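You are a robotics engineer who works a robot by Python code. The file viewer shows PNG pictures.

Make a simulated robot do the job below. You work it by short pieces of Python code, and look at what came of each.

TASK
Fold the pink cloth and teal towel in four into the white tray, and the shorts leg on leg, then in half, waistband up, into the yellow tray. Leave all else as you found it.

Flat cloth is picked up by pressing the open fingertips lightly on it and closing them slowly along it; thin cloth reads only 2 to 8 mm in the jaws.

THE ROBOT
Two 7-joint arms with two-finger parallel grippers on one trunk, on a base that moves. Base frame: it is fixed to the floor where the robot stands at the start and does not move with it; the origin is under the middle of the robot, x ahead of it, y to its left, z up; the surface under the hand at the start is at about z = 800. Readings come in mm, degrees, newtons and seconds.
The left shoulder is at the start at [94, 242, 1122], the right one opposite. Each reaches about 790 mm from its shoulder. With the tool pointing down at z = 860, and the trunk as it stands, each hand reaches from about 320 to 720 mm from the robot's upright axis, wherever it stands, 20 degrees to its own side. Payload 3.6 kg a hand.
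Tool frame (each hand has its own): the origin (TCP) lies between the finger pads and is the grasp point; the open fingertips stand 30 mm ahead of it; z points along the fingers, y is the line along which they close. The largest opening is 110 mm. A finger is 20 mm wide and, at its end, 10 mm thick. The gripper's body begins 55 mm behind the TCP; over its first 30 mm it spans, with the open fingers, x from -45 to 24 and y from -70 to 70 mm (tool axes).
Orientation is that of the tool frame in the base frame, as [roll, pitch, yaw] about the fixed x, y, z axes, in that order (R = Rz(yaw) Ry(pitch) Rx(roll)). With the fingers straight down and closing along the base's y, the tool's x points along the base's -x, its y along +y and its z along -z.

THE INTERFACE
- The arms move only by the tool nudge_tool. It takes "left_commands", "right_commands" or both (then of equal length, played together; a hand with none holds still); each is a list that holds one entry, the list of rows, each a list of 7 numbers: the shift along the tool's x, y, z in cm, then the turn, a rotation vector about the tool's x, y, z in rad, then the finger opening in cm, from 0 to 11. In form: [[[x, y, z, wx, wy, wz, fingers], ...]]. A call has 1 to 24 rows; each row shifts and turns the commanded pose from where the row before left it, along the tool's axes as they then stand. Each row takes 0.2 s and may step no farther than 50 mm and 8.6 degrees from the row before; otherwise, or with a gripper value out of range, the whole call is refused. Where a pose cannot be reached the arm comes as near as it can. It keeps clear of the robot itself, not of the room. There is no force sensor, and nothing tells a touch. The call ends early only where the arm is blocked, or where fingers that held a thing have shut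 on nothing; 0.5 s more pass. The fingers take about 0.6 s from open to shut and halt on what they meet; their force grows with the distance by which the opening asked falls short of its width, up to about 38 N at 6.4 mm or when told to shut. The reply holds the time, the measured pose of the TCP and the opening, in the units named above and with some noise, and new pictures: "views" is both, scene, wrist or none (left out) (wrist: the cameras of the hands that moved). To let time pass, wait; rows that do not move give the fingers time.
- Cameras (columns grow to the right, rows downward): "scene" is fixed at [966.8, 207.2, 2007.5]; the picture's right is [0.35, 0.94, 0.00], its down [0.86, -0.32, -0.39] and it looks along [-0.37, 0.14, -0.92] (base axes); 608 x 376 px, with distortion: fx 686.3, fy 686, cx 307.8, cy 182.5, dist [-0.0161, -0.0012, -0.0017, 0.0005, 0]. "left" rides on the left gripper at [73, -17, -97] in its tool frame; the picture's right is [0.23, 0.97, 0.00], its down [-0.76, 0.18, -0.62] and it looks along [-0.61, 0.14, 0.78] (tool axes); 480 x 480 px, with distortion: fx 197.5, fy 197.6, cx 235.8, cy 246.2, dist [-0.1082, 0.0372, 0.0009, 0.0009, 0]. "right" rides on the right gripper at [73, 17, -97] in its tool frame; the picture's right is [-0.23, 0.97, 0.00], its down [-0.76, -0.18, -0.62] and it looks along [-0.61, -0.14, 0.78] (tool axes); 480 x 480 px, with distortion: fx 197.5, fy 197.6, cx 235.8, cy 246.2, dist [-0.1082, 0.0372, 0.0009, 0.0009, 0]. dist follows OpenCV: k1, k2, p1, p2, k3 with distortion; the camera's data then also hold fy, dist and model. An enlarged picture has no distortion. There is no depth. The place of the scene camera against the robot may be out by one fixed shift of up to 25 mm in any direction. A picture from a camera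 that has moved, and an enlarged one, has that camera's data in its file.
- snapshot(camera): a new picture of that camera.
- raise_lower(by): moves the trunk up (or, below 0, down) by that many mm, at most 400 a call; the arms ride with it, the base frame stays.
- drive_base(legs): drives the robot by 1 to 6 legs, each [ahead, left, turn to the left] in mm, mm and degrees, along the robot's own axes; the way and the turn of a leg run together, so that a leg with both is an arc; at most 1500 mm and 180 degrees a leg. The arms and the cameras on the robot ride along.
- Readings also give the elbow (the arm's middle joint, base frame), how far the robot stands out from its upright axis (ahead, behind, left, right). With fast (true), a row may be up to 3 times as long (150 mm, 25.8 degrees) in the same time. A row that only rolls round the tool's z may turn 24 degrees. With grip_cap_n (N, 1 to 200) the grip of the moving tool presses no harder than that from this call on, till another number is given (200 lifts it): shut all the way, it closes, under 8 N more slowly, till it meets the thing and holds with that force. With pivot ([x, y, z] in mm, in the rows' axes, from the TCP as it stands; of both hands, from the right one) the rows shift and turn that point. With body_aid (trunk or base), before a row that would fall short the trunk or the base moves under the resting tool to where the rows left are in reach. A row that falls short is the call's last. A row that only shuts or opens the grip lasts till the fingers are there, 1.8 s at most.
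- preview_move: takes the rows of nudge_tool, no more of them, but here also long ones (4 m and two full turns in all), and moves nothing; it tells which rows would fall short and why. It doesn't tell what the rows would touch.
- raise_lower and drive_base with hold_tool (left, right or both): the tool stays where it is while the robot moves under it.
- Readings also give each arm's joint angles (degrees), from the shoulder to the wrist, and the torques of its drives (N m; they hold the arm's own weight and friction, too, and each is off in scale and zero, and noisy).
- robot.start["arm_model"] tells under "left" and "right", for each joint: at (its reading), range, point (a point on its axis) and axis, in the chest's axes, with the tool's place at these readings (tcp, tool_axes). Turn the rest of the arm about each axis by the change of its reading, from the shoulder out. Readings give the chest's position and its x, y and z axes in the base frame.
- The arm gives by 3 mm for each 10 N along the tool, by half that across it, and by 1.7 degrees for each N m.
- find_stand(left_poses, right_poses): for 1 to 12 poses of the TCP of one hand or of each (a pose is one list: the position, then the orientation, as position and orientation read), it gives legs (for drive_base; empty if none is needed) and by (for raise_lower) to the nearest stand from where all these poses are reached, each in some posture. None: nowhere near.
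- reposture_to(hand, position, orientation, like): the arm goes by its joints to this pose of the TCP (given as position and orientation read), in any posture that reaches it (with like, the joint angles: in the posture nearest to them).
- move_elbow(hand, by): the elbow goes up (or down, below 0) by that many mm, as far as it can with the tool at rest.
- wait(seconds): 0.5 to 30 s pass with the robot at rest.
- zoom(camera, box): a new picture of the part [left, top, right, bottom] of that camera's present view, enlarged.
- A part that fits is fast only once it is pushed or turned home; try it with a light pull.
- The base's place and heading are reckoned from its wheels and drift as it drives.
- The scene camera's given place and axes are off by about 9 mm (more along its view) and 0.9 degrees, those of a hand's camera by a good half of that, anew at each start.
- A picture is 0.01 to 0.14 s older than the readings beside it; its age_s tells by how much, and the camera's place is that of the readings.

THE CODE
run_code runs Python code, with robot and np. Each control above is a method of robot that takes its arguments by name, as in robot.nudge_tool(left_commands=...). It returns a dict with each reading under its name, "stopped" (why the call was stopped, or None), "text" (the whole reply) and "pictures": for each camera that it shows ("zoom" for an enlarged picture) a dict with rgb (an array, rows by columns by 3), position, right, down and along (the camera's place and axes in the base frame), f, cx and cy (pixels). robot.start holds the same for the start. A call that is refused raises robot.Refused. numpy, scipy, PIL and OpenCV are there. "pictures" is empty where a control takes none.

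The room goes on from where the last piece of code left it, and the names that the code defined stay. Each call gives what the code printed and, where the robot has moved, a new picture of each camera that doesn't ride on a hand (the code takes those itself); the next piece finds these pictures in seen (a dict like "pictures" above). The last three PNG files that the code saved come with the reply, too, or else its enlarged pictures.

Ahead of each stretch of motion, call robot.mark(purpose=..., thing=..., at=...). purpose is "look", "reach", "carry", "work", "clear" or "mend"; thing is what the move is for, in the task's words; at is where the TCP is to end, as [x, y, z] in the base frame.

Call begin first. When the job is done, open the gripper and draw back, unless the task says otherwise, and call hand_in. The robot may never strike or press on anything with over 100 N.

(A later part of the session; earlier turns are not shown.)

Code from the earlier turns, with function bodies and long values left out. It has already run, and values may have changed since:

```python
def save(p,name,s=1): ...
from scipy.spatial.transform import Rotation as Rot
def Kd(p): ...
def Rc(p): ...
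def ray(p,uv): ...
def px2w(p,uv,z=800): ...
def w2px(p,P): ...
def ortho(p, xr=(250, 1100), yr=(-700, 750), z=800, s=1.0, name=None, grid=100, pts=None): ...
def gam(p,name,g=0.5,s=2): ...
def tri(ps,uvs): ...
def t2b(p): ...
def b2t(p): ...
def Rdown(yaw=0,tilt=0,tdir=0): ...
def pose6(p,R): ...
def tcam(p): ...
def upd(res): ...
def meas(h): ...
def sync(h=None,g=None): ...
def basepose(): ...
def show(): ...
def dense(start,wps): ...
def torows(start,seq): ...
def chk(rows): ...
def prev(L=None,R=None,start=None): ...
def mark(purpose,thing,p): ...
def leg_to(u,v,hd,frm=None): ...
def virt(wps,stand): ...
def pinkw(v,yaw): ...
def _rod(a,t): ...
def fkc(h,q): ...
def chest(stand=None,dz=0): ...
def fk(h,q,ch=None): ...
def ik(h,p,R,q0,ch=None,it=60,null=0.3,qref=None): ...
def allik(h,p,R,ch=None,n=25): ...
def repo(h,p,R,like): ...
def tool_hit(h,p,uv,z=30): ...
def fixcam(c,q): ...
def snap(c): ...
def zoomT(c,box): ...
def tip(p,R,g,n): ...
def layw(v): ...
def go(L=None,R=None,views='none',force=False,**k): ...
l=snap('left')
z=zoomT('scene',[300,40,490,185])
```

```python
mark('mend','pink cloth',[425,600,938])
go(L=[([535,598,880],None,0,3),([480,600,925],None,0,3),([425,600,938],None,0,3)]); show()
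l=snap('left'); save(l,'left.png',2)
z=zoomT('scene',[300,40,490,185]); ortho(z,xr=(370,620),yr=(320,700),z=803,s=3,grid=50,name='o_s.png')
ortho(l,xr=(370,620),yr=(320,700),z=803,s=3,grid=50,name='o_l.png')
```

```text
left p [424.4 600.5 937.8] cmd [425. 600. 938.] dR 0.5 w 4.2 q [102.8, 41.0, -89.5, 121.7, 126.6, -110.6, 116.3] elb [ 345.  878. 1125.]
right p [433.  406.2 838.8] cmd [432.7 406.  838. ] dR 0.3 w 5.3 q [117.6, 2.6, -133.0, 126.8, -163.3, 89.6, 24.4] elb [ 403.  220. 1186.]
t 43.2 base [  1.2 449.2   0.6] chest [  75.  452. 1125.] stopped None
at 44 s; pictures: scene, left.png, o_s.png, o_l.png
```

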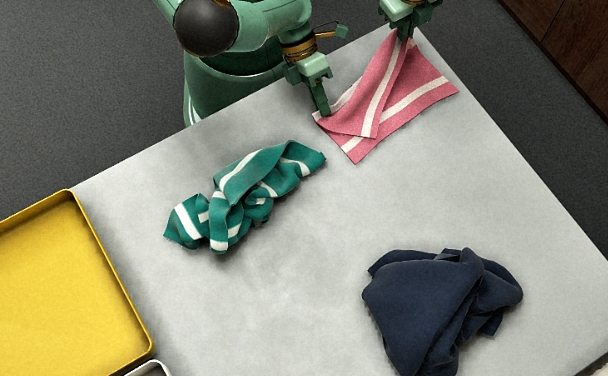

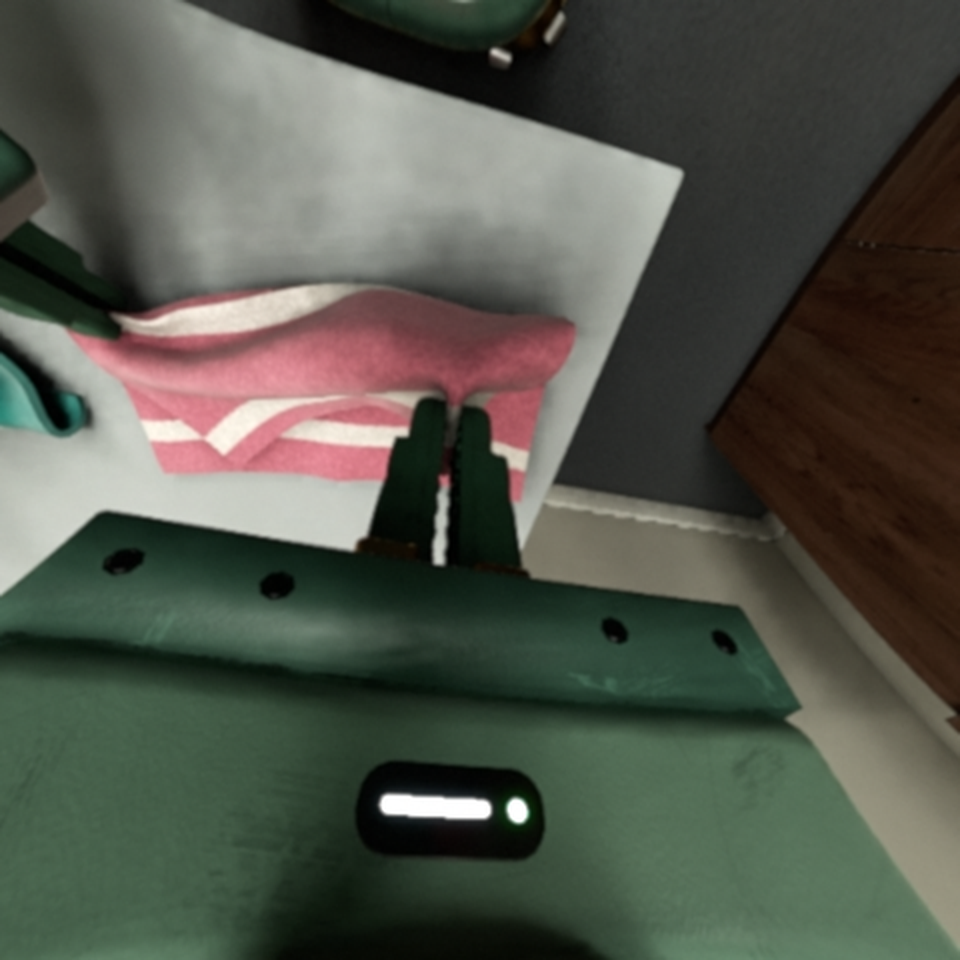

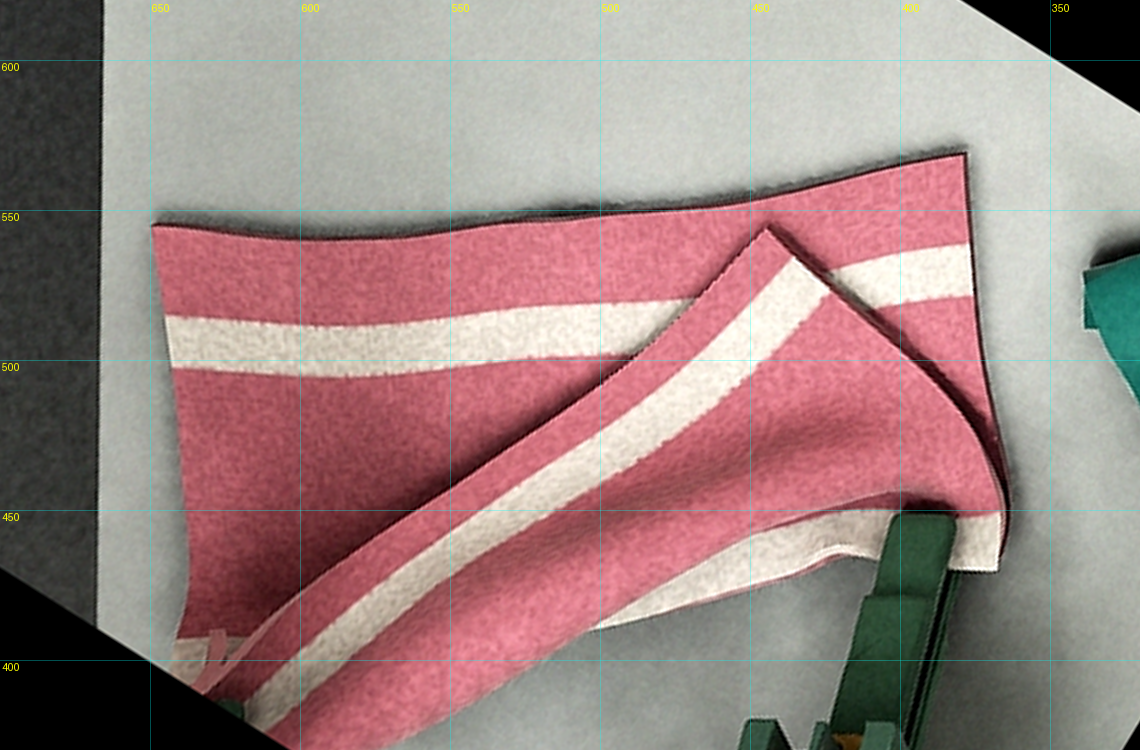

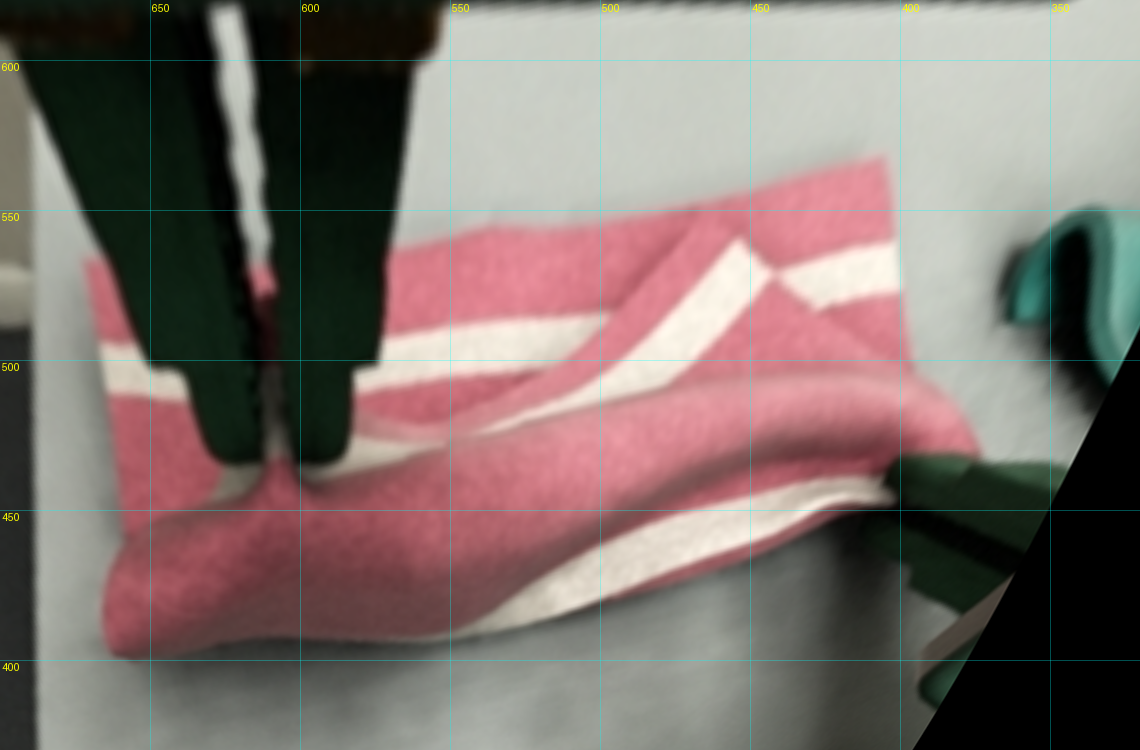

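```python
mark('mend','pink cloth',[520,609,838])
go(L=[([440,602,915],None,0,2),([490,606,880],None,0,3),([521,609,838],None,0,4)]); show()
l=snap('left'); save(l,'left.png',2)
z=zoomT('scene',[300,40,490,185]); ortho(z,xr=(370,620),yr=(320,700),z=805,s=3,grid=50,name='o_s.png')
```

```text
left p [521.2 609.4 838.7] cmd [521. 609. 838.] dR 0.3 w 4.2 q [87.1, 34.1, -86.3, 95.7, 110.1, -104.8, 94.4] elb [ 356.  846. 1053.]
right p [433.1 406.2 838.9] cmd [432.7 406.  838. ] dR 0.2 w 5.3 q [117.4, 2.6, -133.1, 126.7, -163.4, 89.5, 24.4] elb [ 403.  220. 1186.]
t 45.7 base [  1.2 449.2   0.6] chest [  75.  451. 1126.] stopped None
at 46 s; pictures: scene, left.png, o_s.png
```

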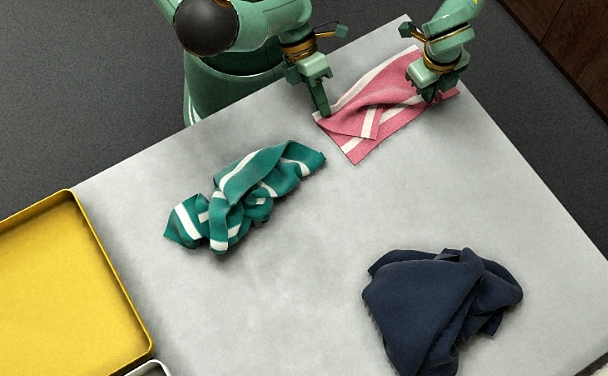

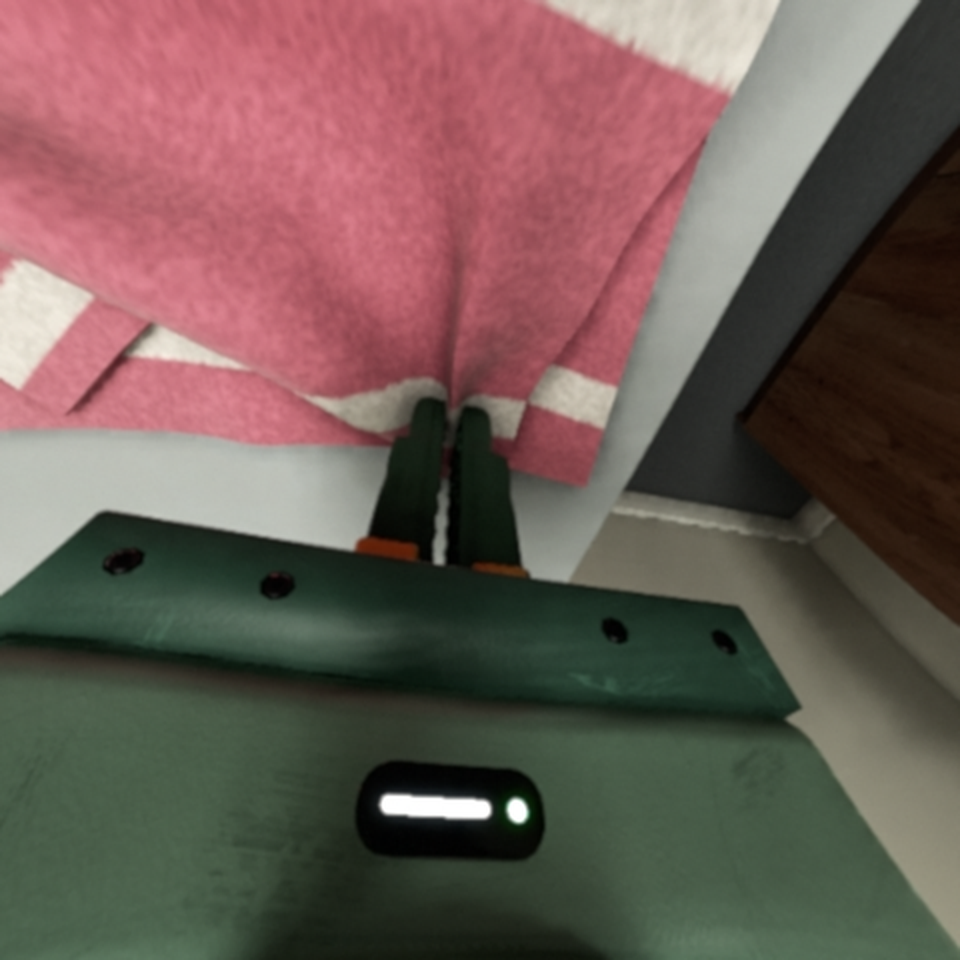

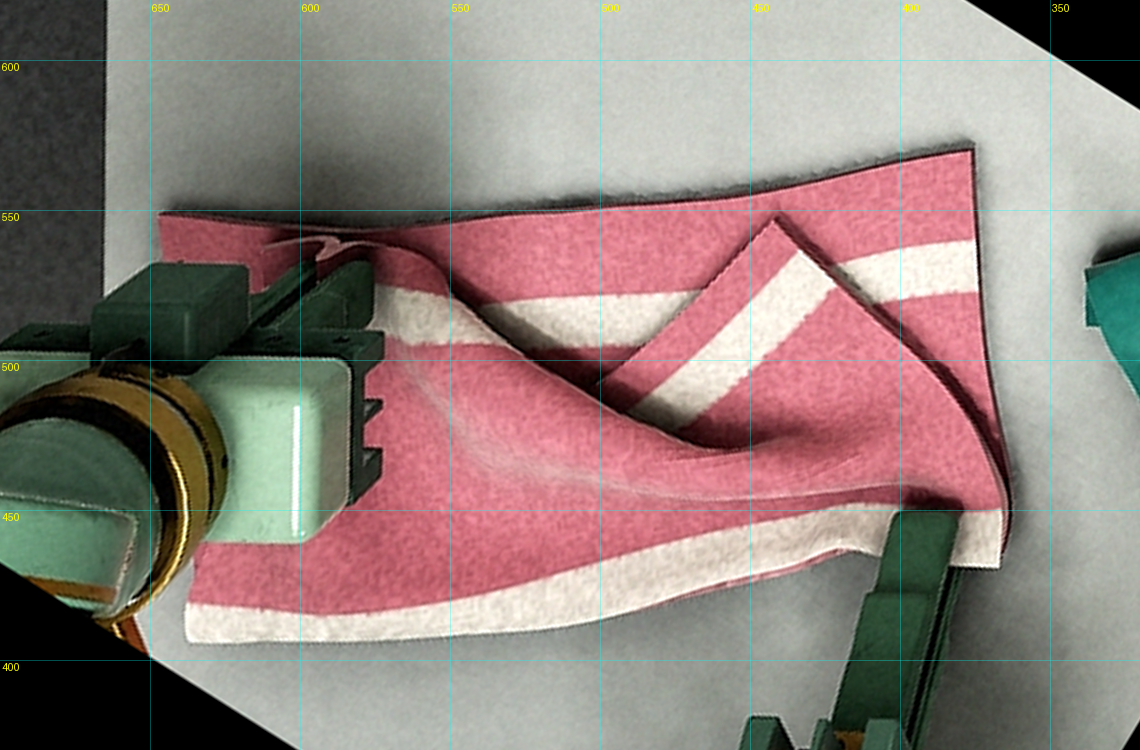

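```python
Rs=Rdown(0,20,90)
Rw=[tip([447,406,821],Rdown(-90,40,0),20,2),tip([440,406,845],Rdown(-85,30,0),20,2),tip([490,430,860],Rdown(-30,10,60),10,8),tip([531,462,825],Rs,0,6)]
Lw=[([521,609,834],None,0,2),(None,None,0,16)]
prev(Lw,Rw)
mark('mend','pink cloth',Rw[-1][0])
go(L=Lw,R=Rw); show()
r=snap('right'); save(r,'right.png',2)
ortho(r,xr=(370,620),yr=(320,700),z=806,s=3,grid=50,name='o_r.png',pts=[[531,462]])
```

```text
left (18, np.float64(2.6), np.float64(0.0))
right (18, np.float64(13.7), np.float64(7.3))
every row is in reach
left p [520.7 609.2 836.3] cmd [521. 609. 834.] dR 0.4 w 4.2 q [86.7, 34.1, -86.3, 95.7, 109.4, -104.3, 94.2] elb [ 356.  847. 1051.]
right p [531.  451.5 854. ] cmd [531.  451.7 853.2] dR 0.2 w 0.0 q [109.6, 15.4, -117.7, 86.4, -84.3, 54.9, -132.8] elb [ 403.  154. 1149.]
t 49.8 base [  1.2 449.2   0.6] chest [  75.  451. 1126.] stopped None
at 50 s; pictures: scene, right.png, o_r.png
```

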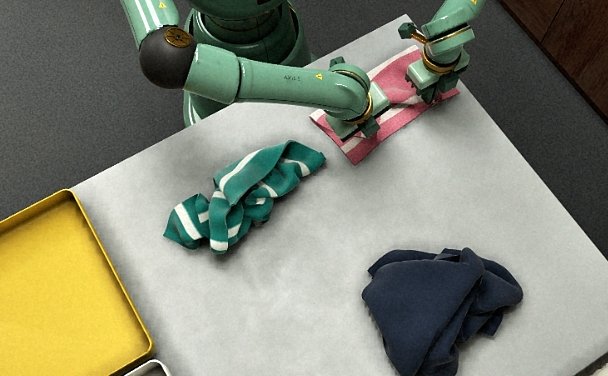

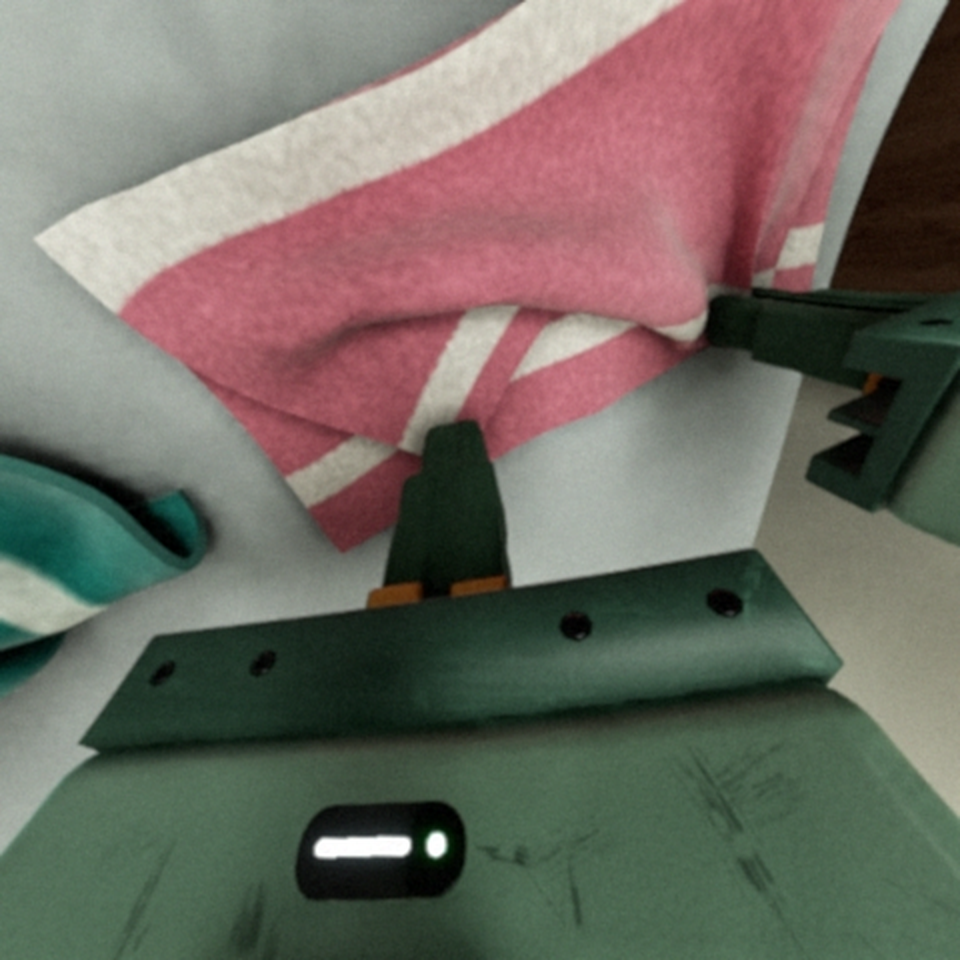

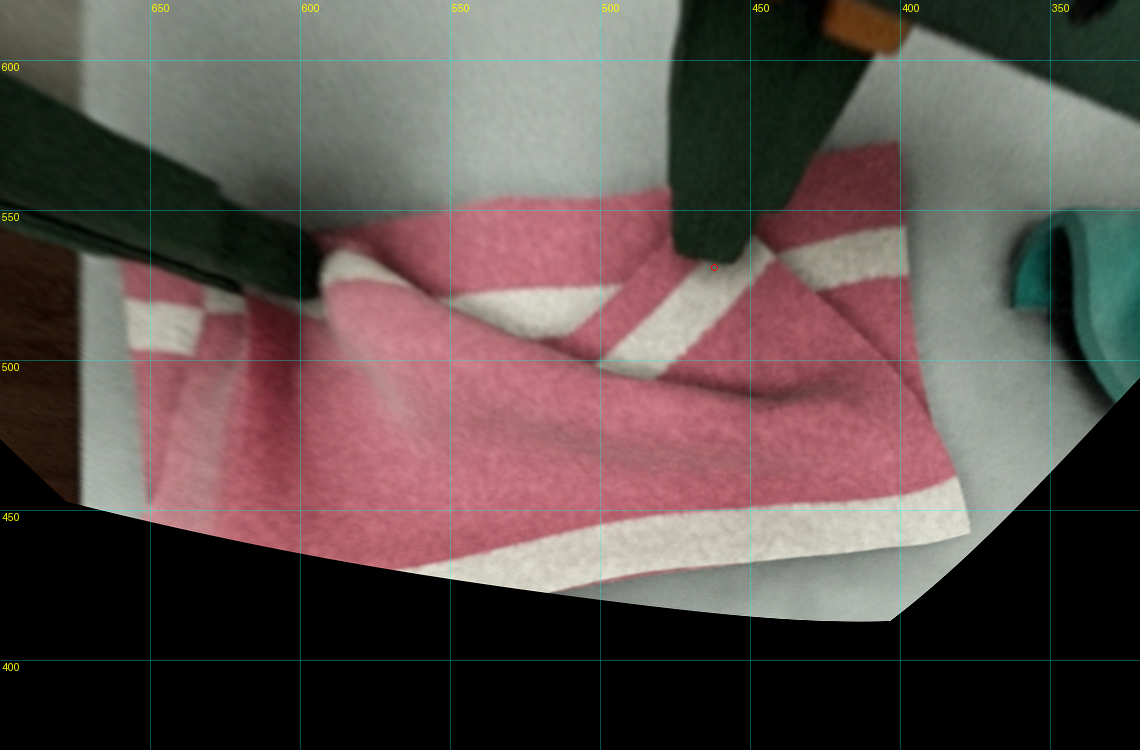

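```python
mark('mend','pink cloth',[546,425,836])
go(R=[tip([534,460,808],Rs,0,3),tip([545,433,808],Rs,0,5)]); show()
r=snap('right'); save(r,'right.png',2)
ortho(r,xr=(370,620),yr=(320,700),z=806,s=3,grid=50,name='o_r.png')
```

```text
left p [520.6 608.8 836.2] cmd [521. 609. 834.] dR 0.5 w 4.2 q [86.7, 34.1, -86.3, 95.7, 109.4, -104.3, 94.2] elb [ 356.  847. 1051.]
right p [544.6 422.1 837.2] cmd [545.  422.7 836.2] dR 0.4 w 0.0 q [107.3, 18.7, -118.1, 84.4, -83.8, 54.9, -138.2] elb [ 400.  137. 1136.]
t 51.7 base [  1.2 449.2   0.6] chest [  75.  451. 1126.] stopped None
at 52 s; pictures: scene, right.png, o_r.png
```

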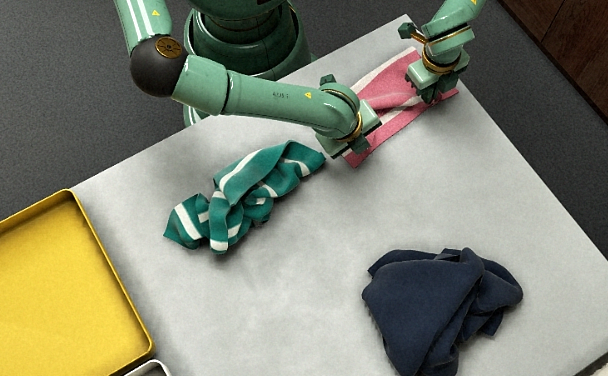

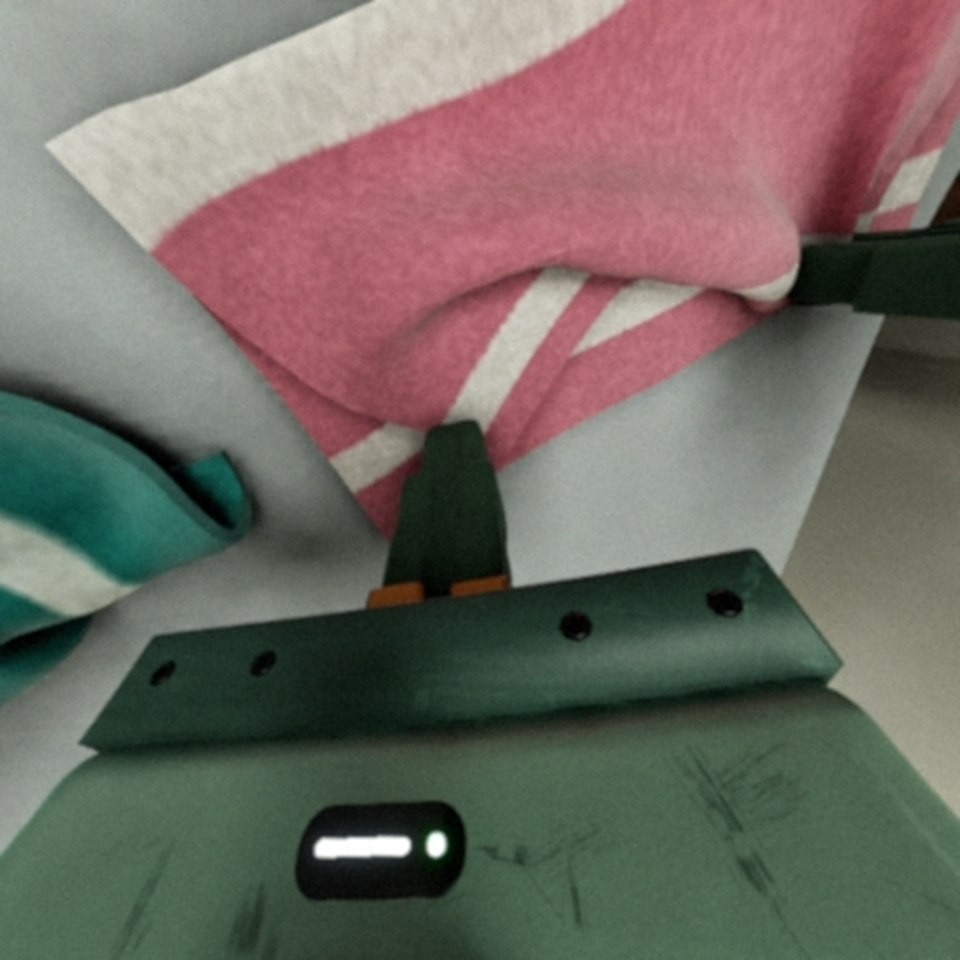

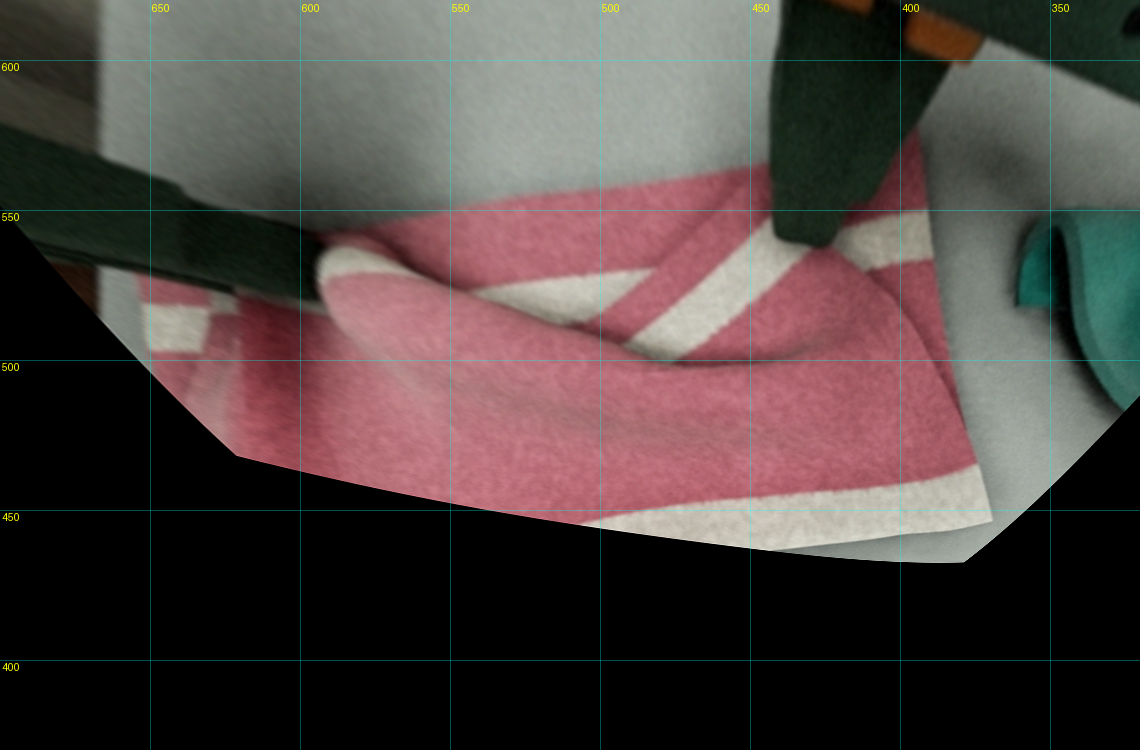

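```python
Rs2=Rot.from_euler('z',-25,degrees=True).as_matrix()@Rs
mark('mend','pink cloth',[556,392,836])
go(R=[tip([560,401,808],Rs2,0,6)]); show()
r=snap('right'); save(r,'right.png',2)
ortho(r,xr=(370,620),yr=(320,700),z=806,s=3,grid=50,name='o_r.png')
```

```text
left p [520.6 608.9 836.1] cmd [521. 609. 834.] dR 0.4 w 4.2 q [86.7, 34.1, -86.3, 95.7, 109.5, -104.4, 94.3] elb [ 356.  847. 1051.]
right p [555.3 391.1 837. ] cmd [555.7 391.7 836.2] dR 0.2 w 0.0 q [111.7, 22.2, -123.9, 91.5, -92.3, 46.3, -102.5] elb [ 393.  117. 1156.]
t 53.3 base [  1.2 449.2   0.6] chest [  75.  451. 1126.] stopped None
at 53 s; pictures: scene, right.png, o_r.png
```

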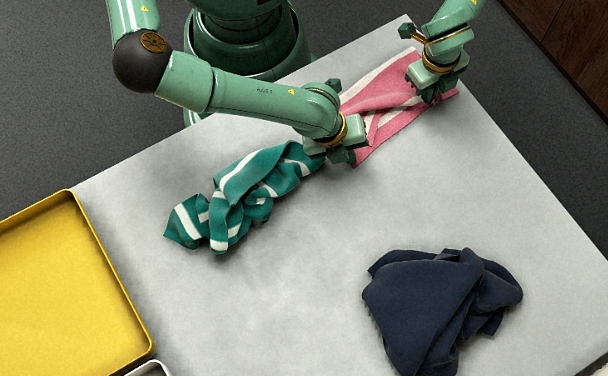

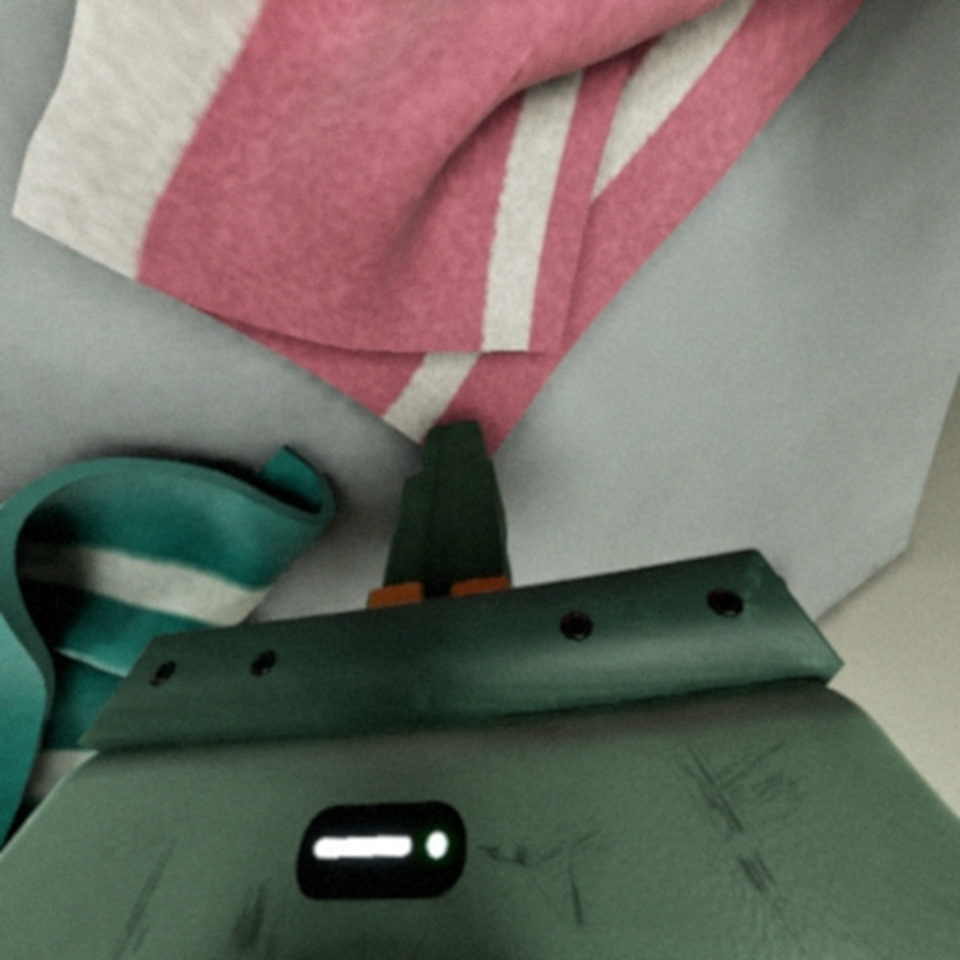

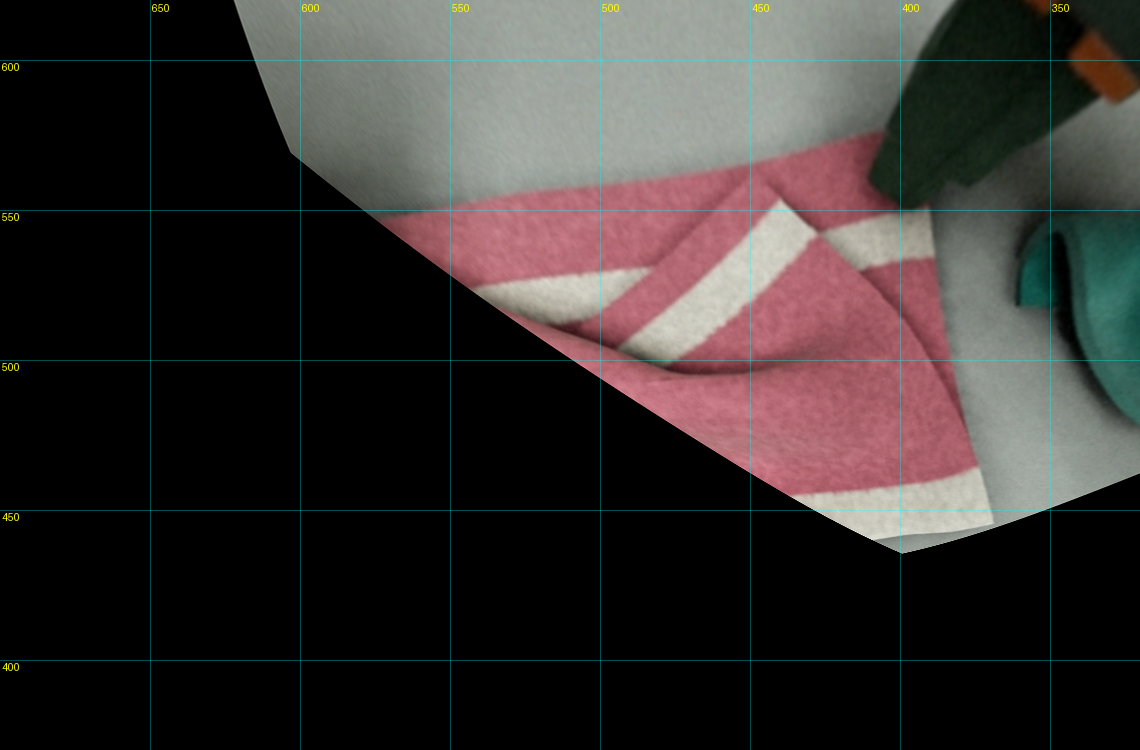

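```python
Lw=[([521,612,840],None,26,3),([505,615,868],None,30,2),([440,622,866],Rdown(6),44,3),([414,622,848],Rdown(9),44,3)]
Rw=[tip([556,403,825],Rs2,0,2),tip([525,408,842],Rdown(-12,12,80),20,3),([475,408,866],Rdown(4),44,3),([454,408,848],Rdown(9),44,3)]
mark('mend','pink cloth',[434,515,848])
go(L=Lw,R=Rw); show()
r=snap('right'); l=snap('left')
ortho(r,xr=(370,620),yr=(320,700),z=806,s=3,grid=50,name='o_r.png',pts=[meas('right')[0]])
ortho(l,xr=(370,620),yr=(320,700),z=806,s=3,grid=50,name='o_l.png',pts=[meas('left')[0]])
```

```text
left p [413.9 621.8 847.8] cmd [414. 622. 848.] dR 0.5 w 44.1 q [89.2, 45.1, -92.1, 123.1, 108.2, -103.5, 119.6] elb [ 324.  896. 1067.]
right p [454.  408.  848.3] cmd [454. 408. 848.] dR 0.2 w 44.1 q [121.5, 9.9, -128.8, 103.7, -93.0, 61.7, -122.7] elb [ 396.  180. 1208.]
t 55.8 base [  1.2 449.2   0.6] chest [  75.  451. 1126.] stopped None
at 56 s; pictures: scene, o_r.png, o_l.png
```

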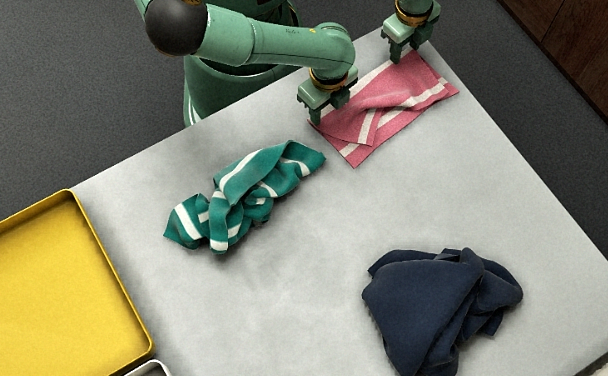

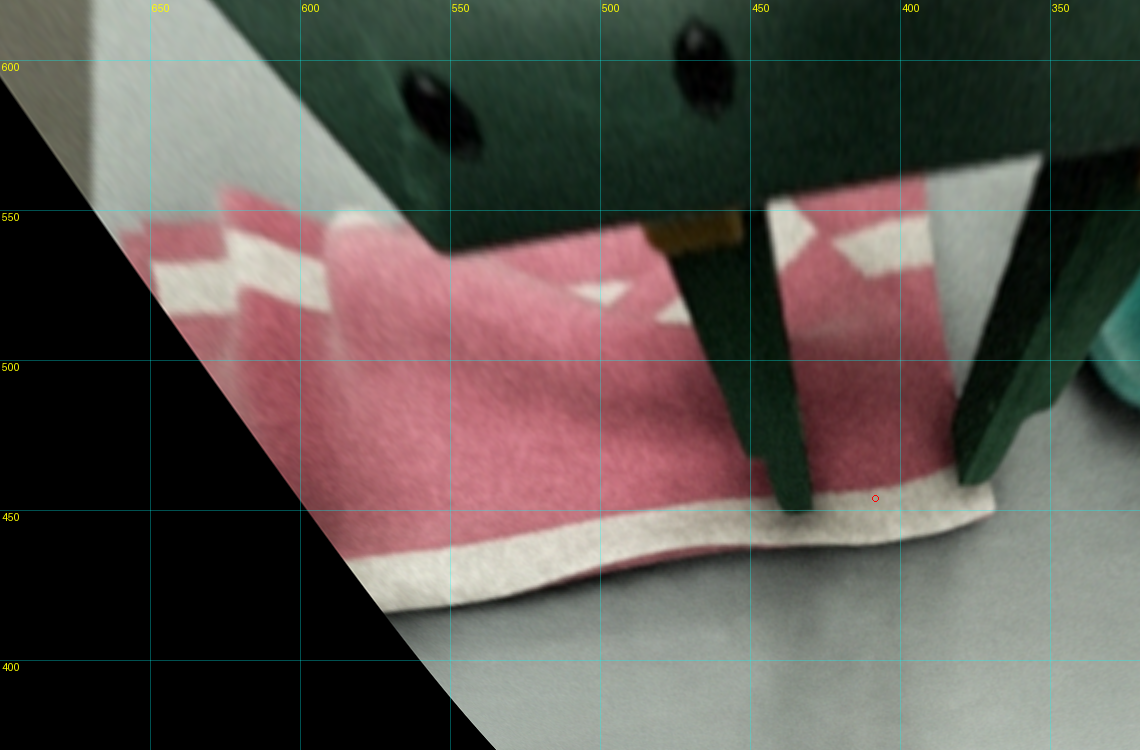

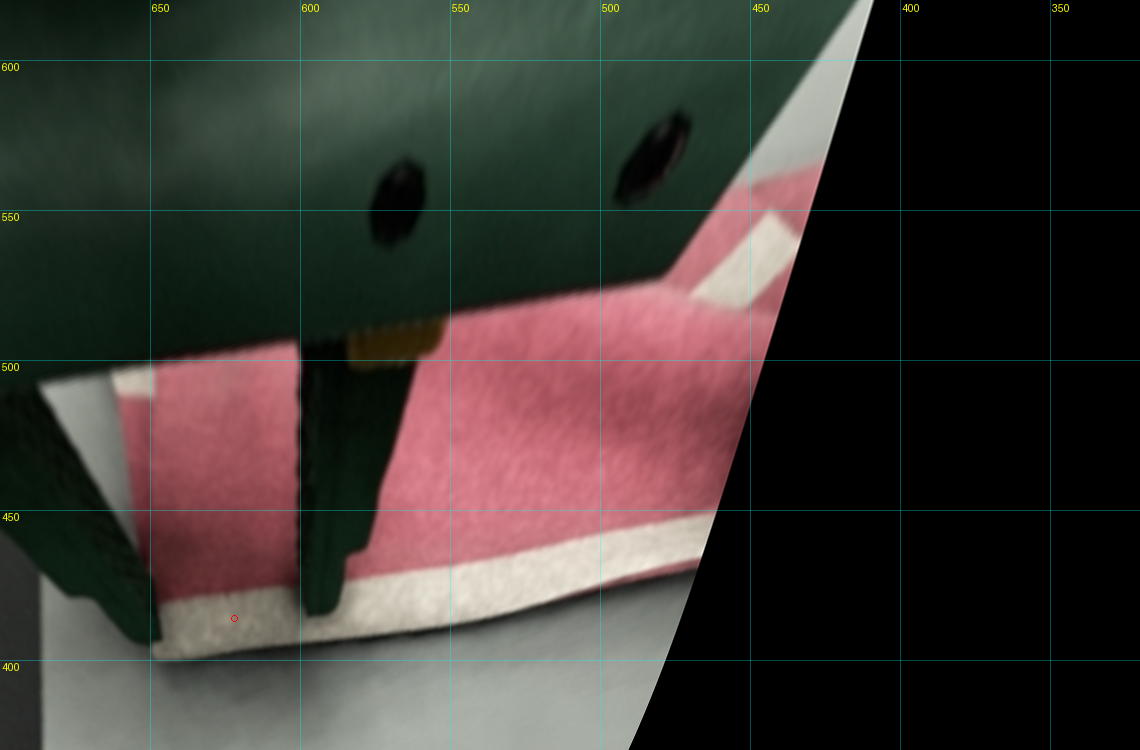

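```python
mark('mend','pink cloth',[434,510,835])
go(L=[([415,613,834],None,50,3),([418,594,834.5],None,12,7),(None,None,0,1)],R=[([451,408,835],None,50,3),([448,427,835.5],None,12,7),(None,None,0,1)]); show()
zr=zoomT('right',[130,100,330,300]); save(zr,'z1.png',1.5)
zl=zoomT('left',[130,100,330,300]); save(zl,'z2.png',1.5)
z=zoomT('scene',[290,30,490,185]); save(z,'z3.png',1.6)
```

```text
left p [417.6 593.9 835.9] cmd [418.  594.  834.5] dR 0.8 w 7.6 q [88.2, 39.4, -93.1, 119.8, 106.1, -103.0, 122.1] elb [ 342.  871. 1058.]
right p [447.5 427.3 839. ] cmd [448.  427.  835.5] dR 0.2 w 8.4 q [119.6, 6.9, -128.0, 102.0, -93.6, 61.4, -120.3] elb [ 399.  198. 1199.]
t 58.5 base [  1.1 449.2   0.6] chest [  74.  452. 1126.] stopped None
at 59 s; pictures: scene, z1.png, z2.png, z3.png
```

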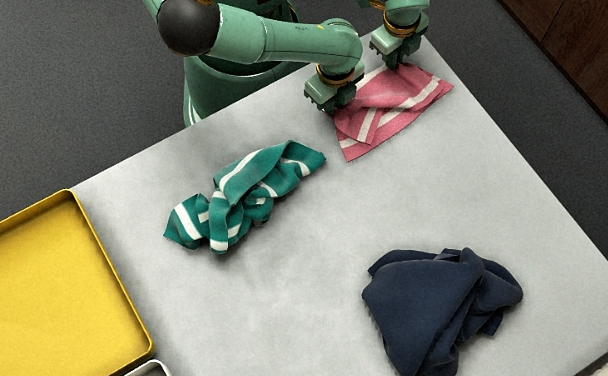

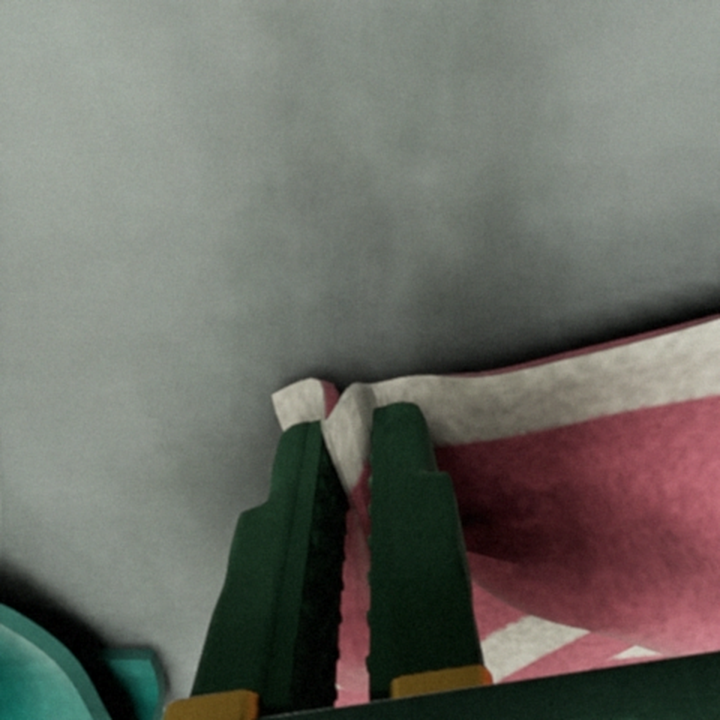

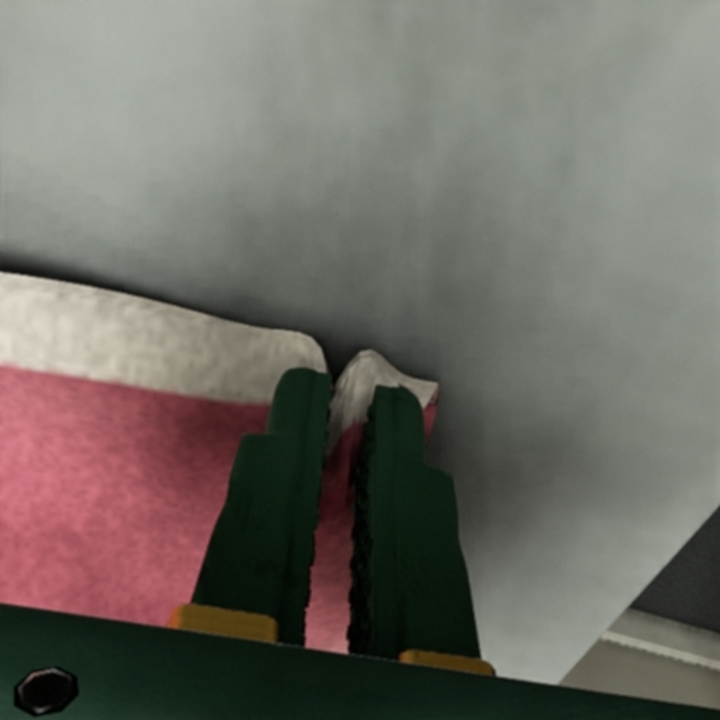

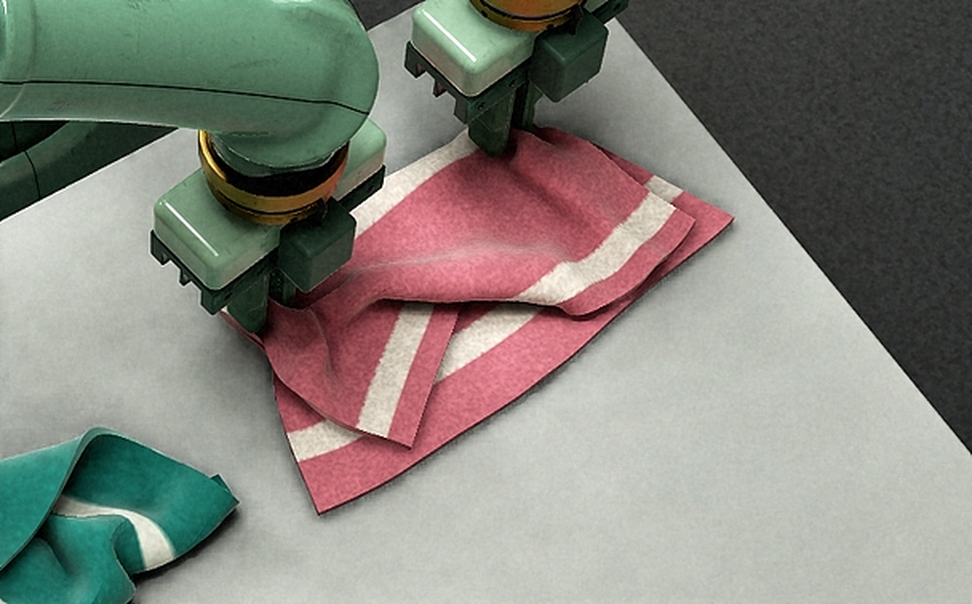

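```python
mark('mend','pink cloth',[570,520,985])
go(L=[([470,600,915],Rdown(5),0,4),([575,606,985],Rdown(0),0,5)],R=[([485,430,915],Rdown(5),0,4),([575,434,985],Rdown(0),0,5)]); show()
r=snap('right');l=snap('left'); save(r,'right.png',1.5); save(l,'left.png',1.5)
z=zoomT('scene',[290,30,520,235]); save(z,'z3.png',1.6)
```

```text
left p [573.9 605.9 985.6] cmd [575. 606. 985.] dR 0.6 w 6.5 q [105.3, 28.1, -85.2, 81.8, 132.4, -119.6, 94.5] elb [ 379.  817. 1141.]
right p [574.5 434.  985.3] cmd [575. 434. 985.] dR 0.2 w 8.0 q [126.8, 2.7, -122.4, 68.0, -79.7, 87.6, -152.4] elb [ 386.  222. 1239.]
t 60.9 base [  1.1 449.2   0.6] chest [  75.  451. 1126.] stopped None
at 62 s; pictures: scene, right.png, left.png, z3.png
```

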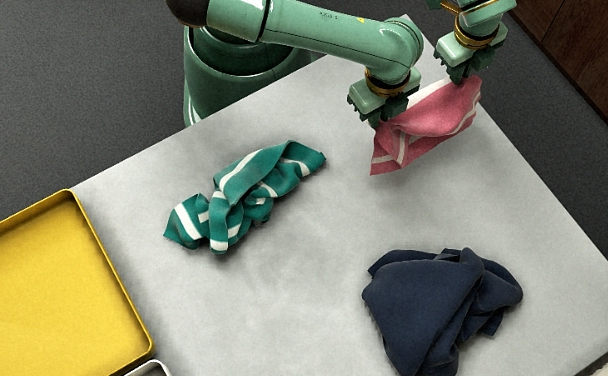

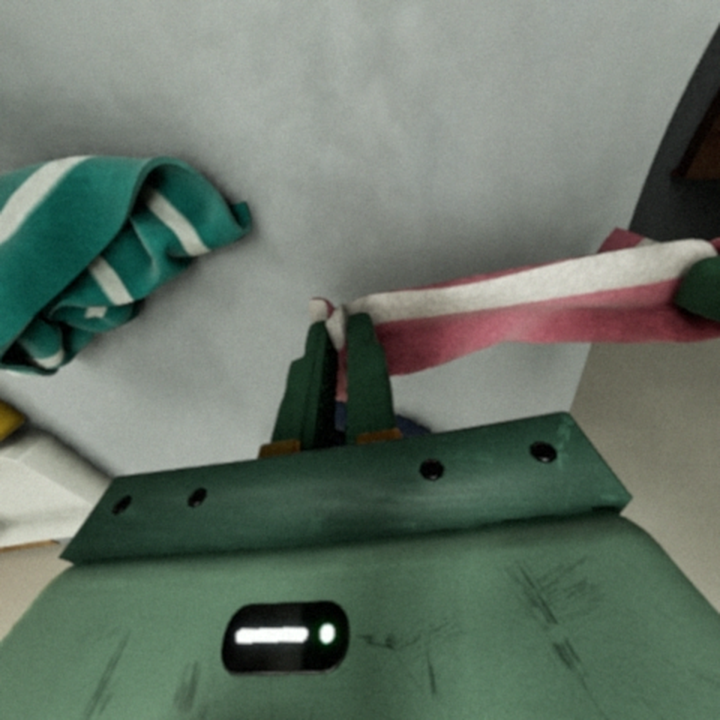

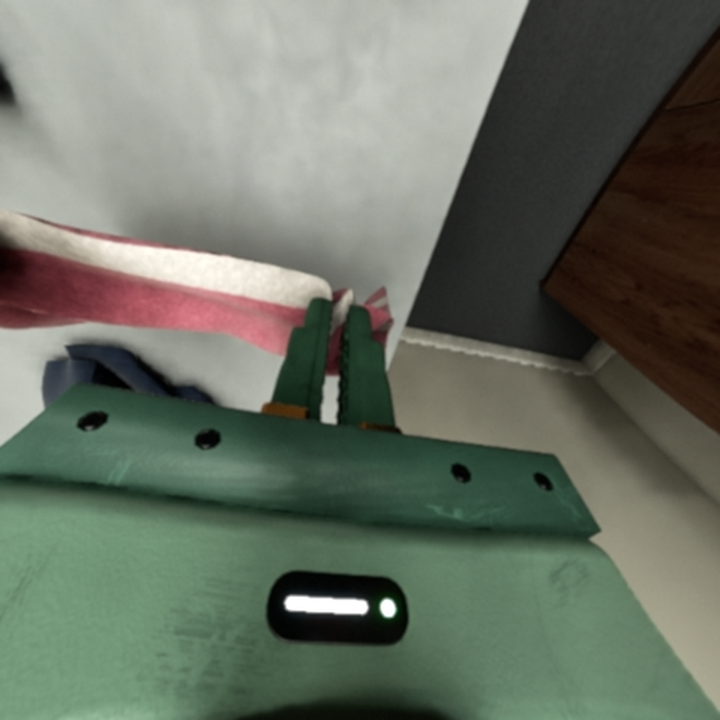

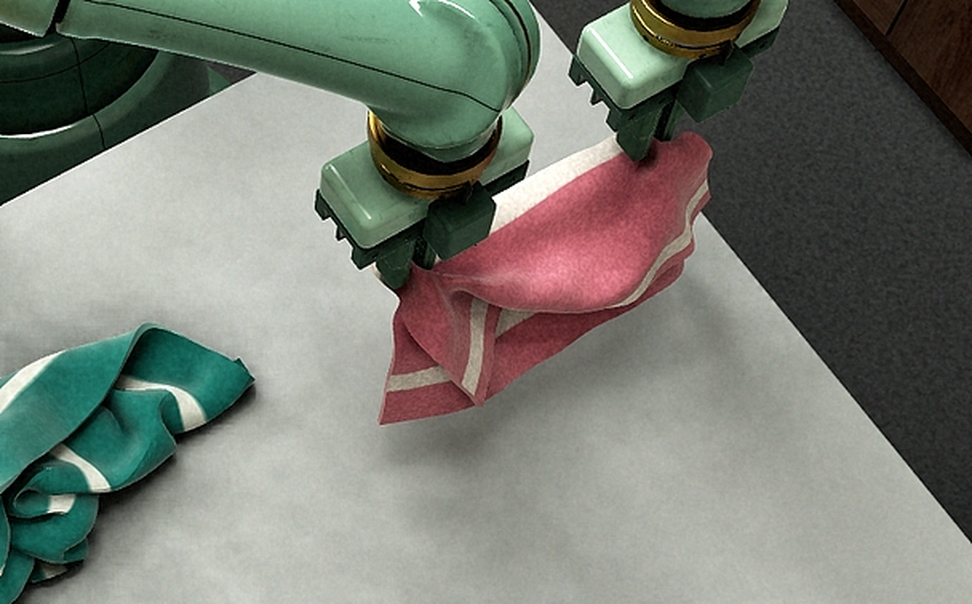

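```python
z=zoomT('scene',[360,70,490,185]); save(z,'z3.png',2)
zr=zoomT('right',[180,100,480,300]); save(zr,'z1.png',2)
```

```text
at 63 s; pictures: z3.png, z1.png
```

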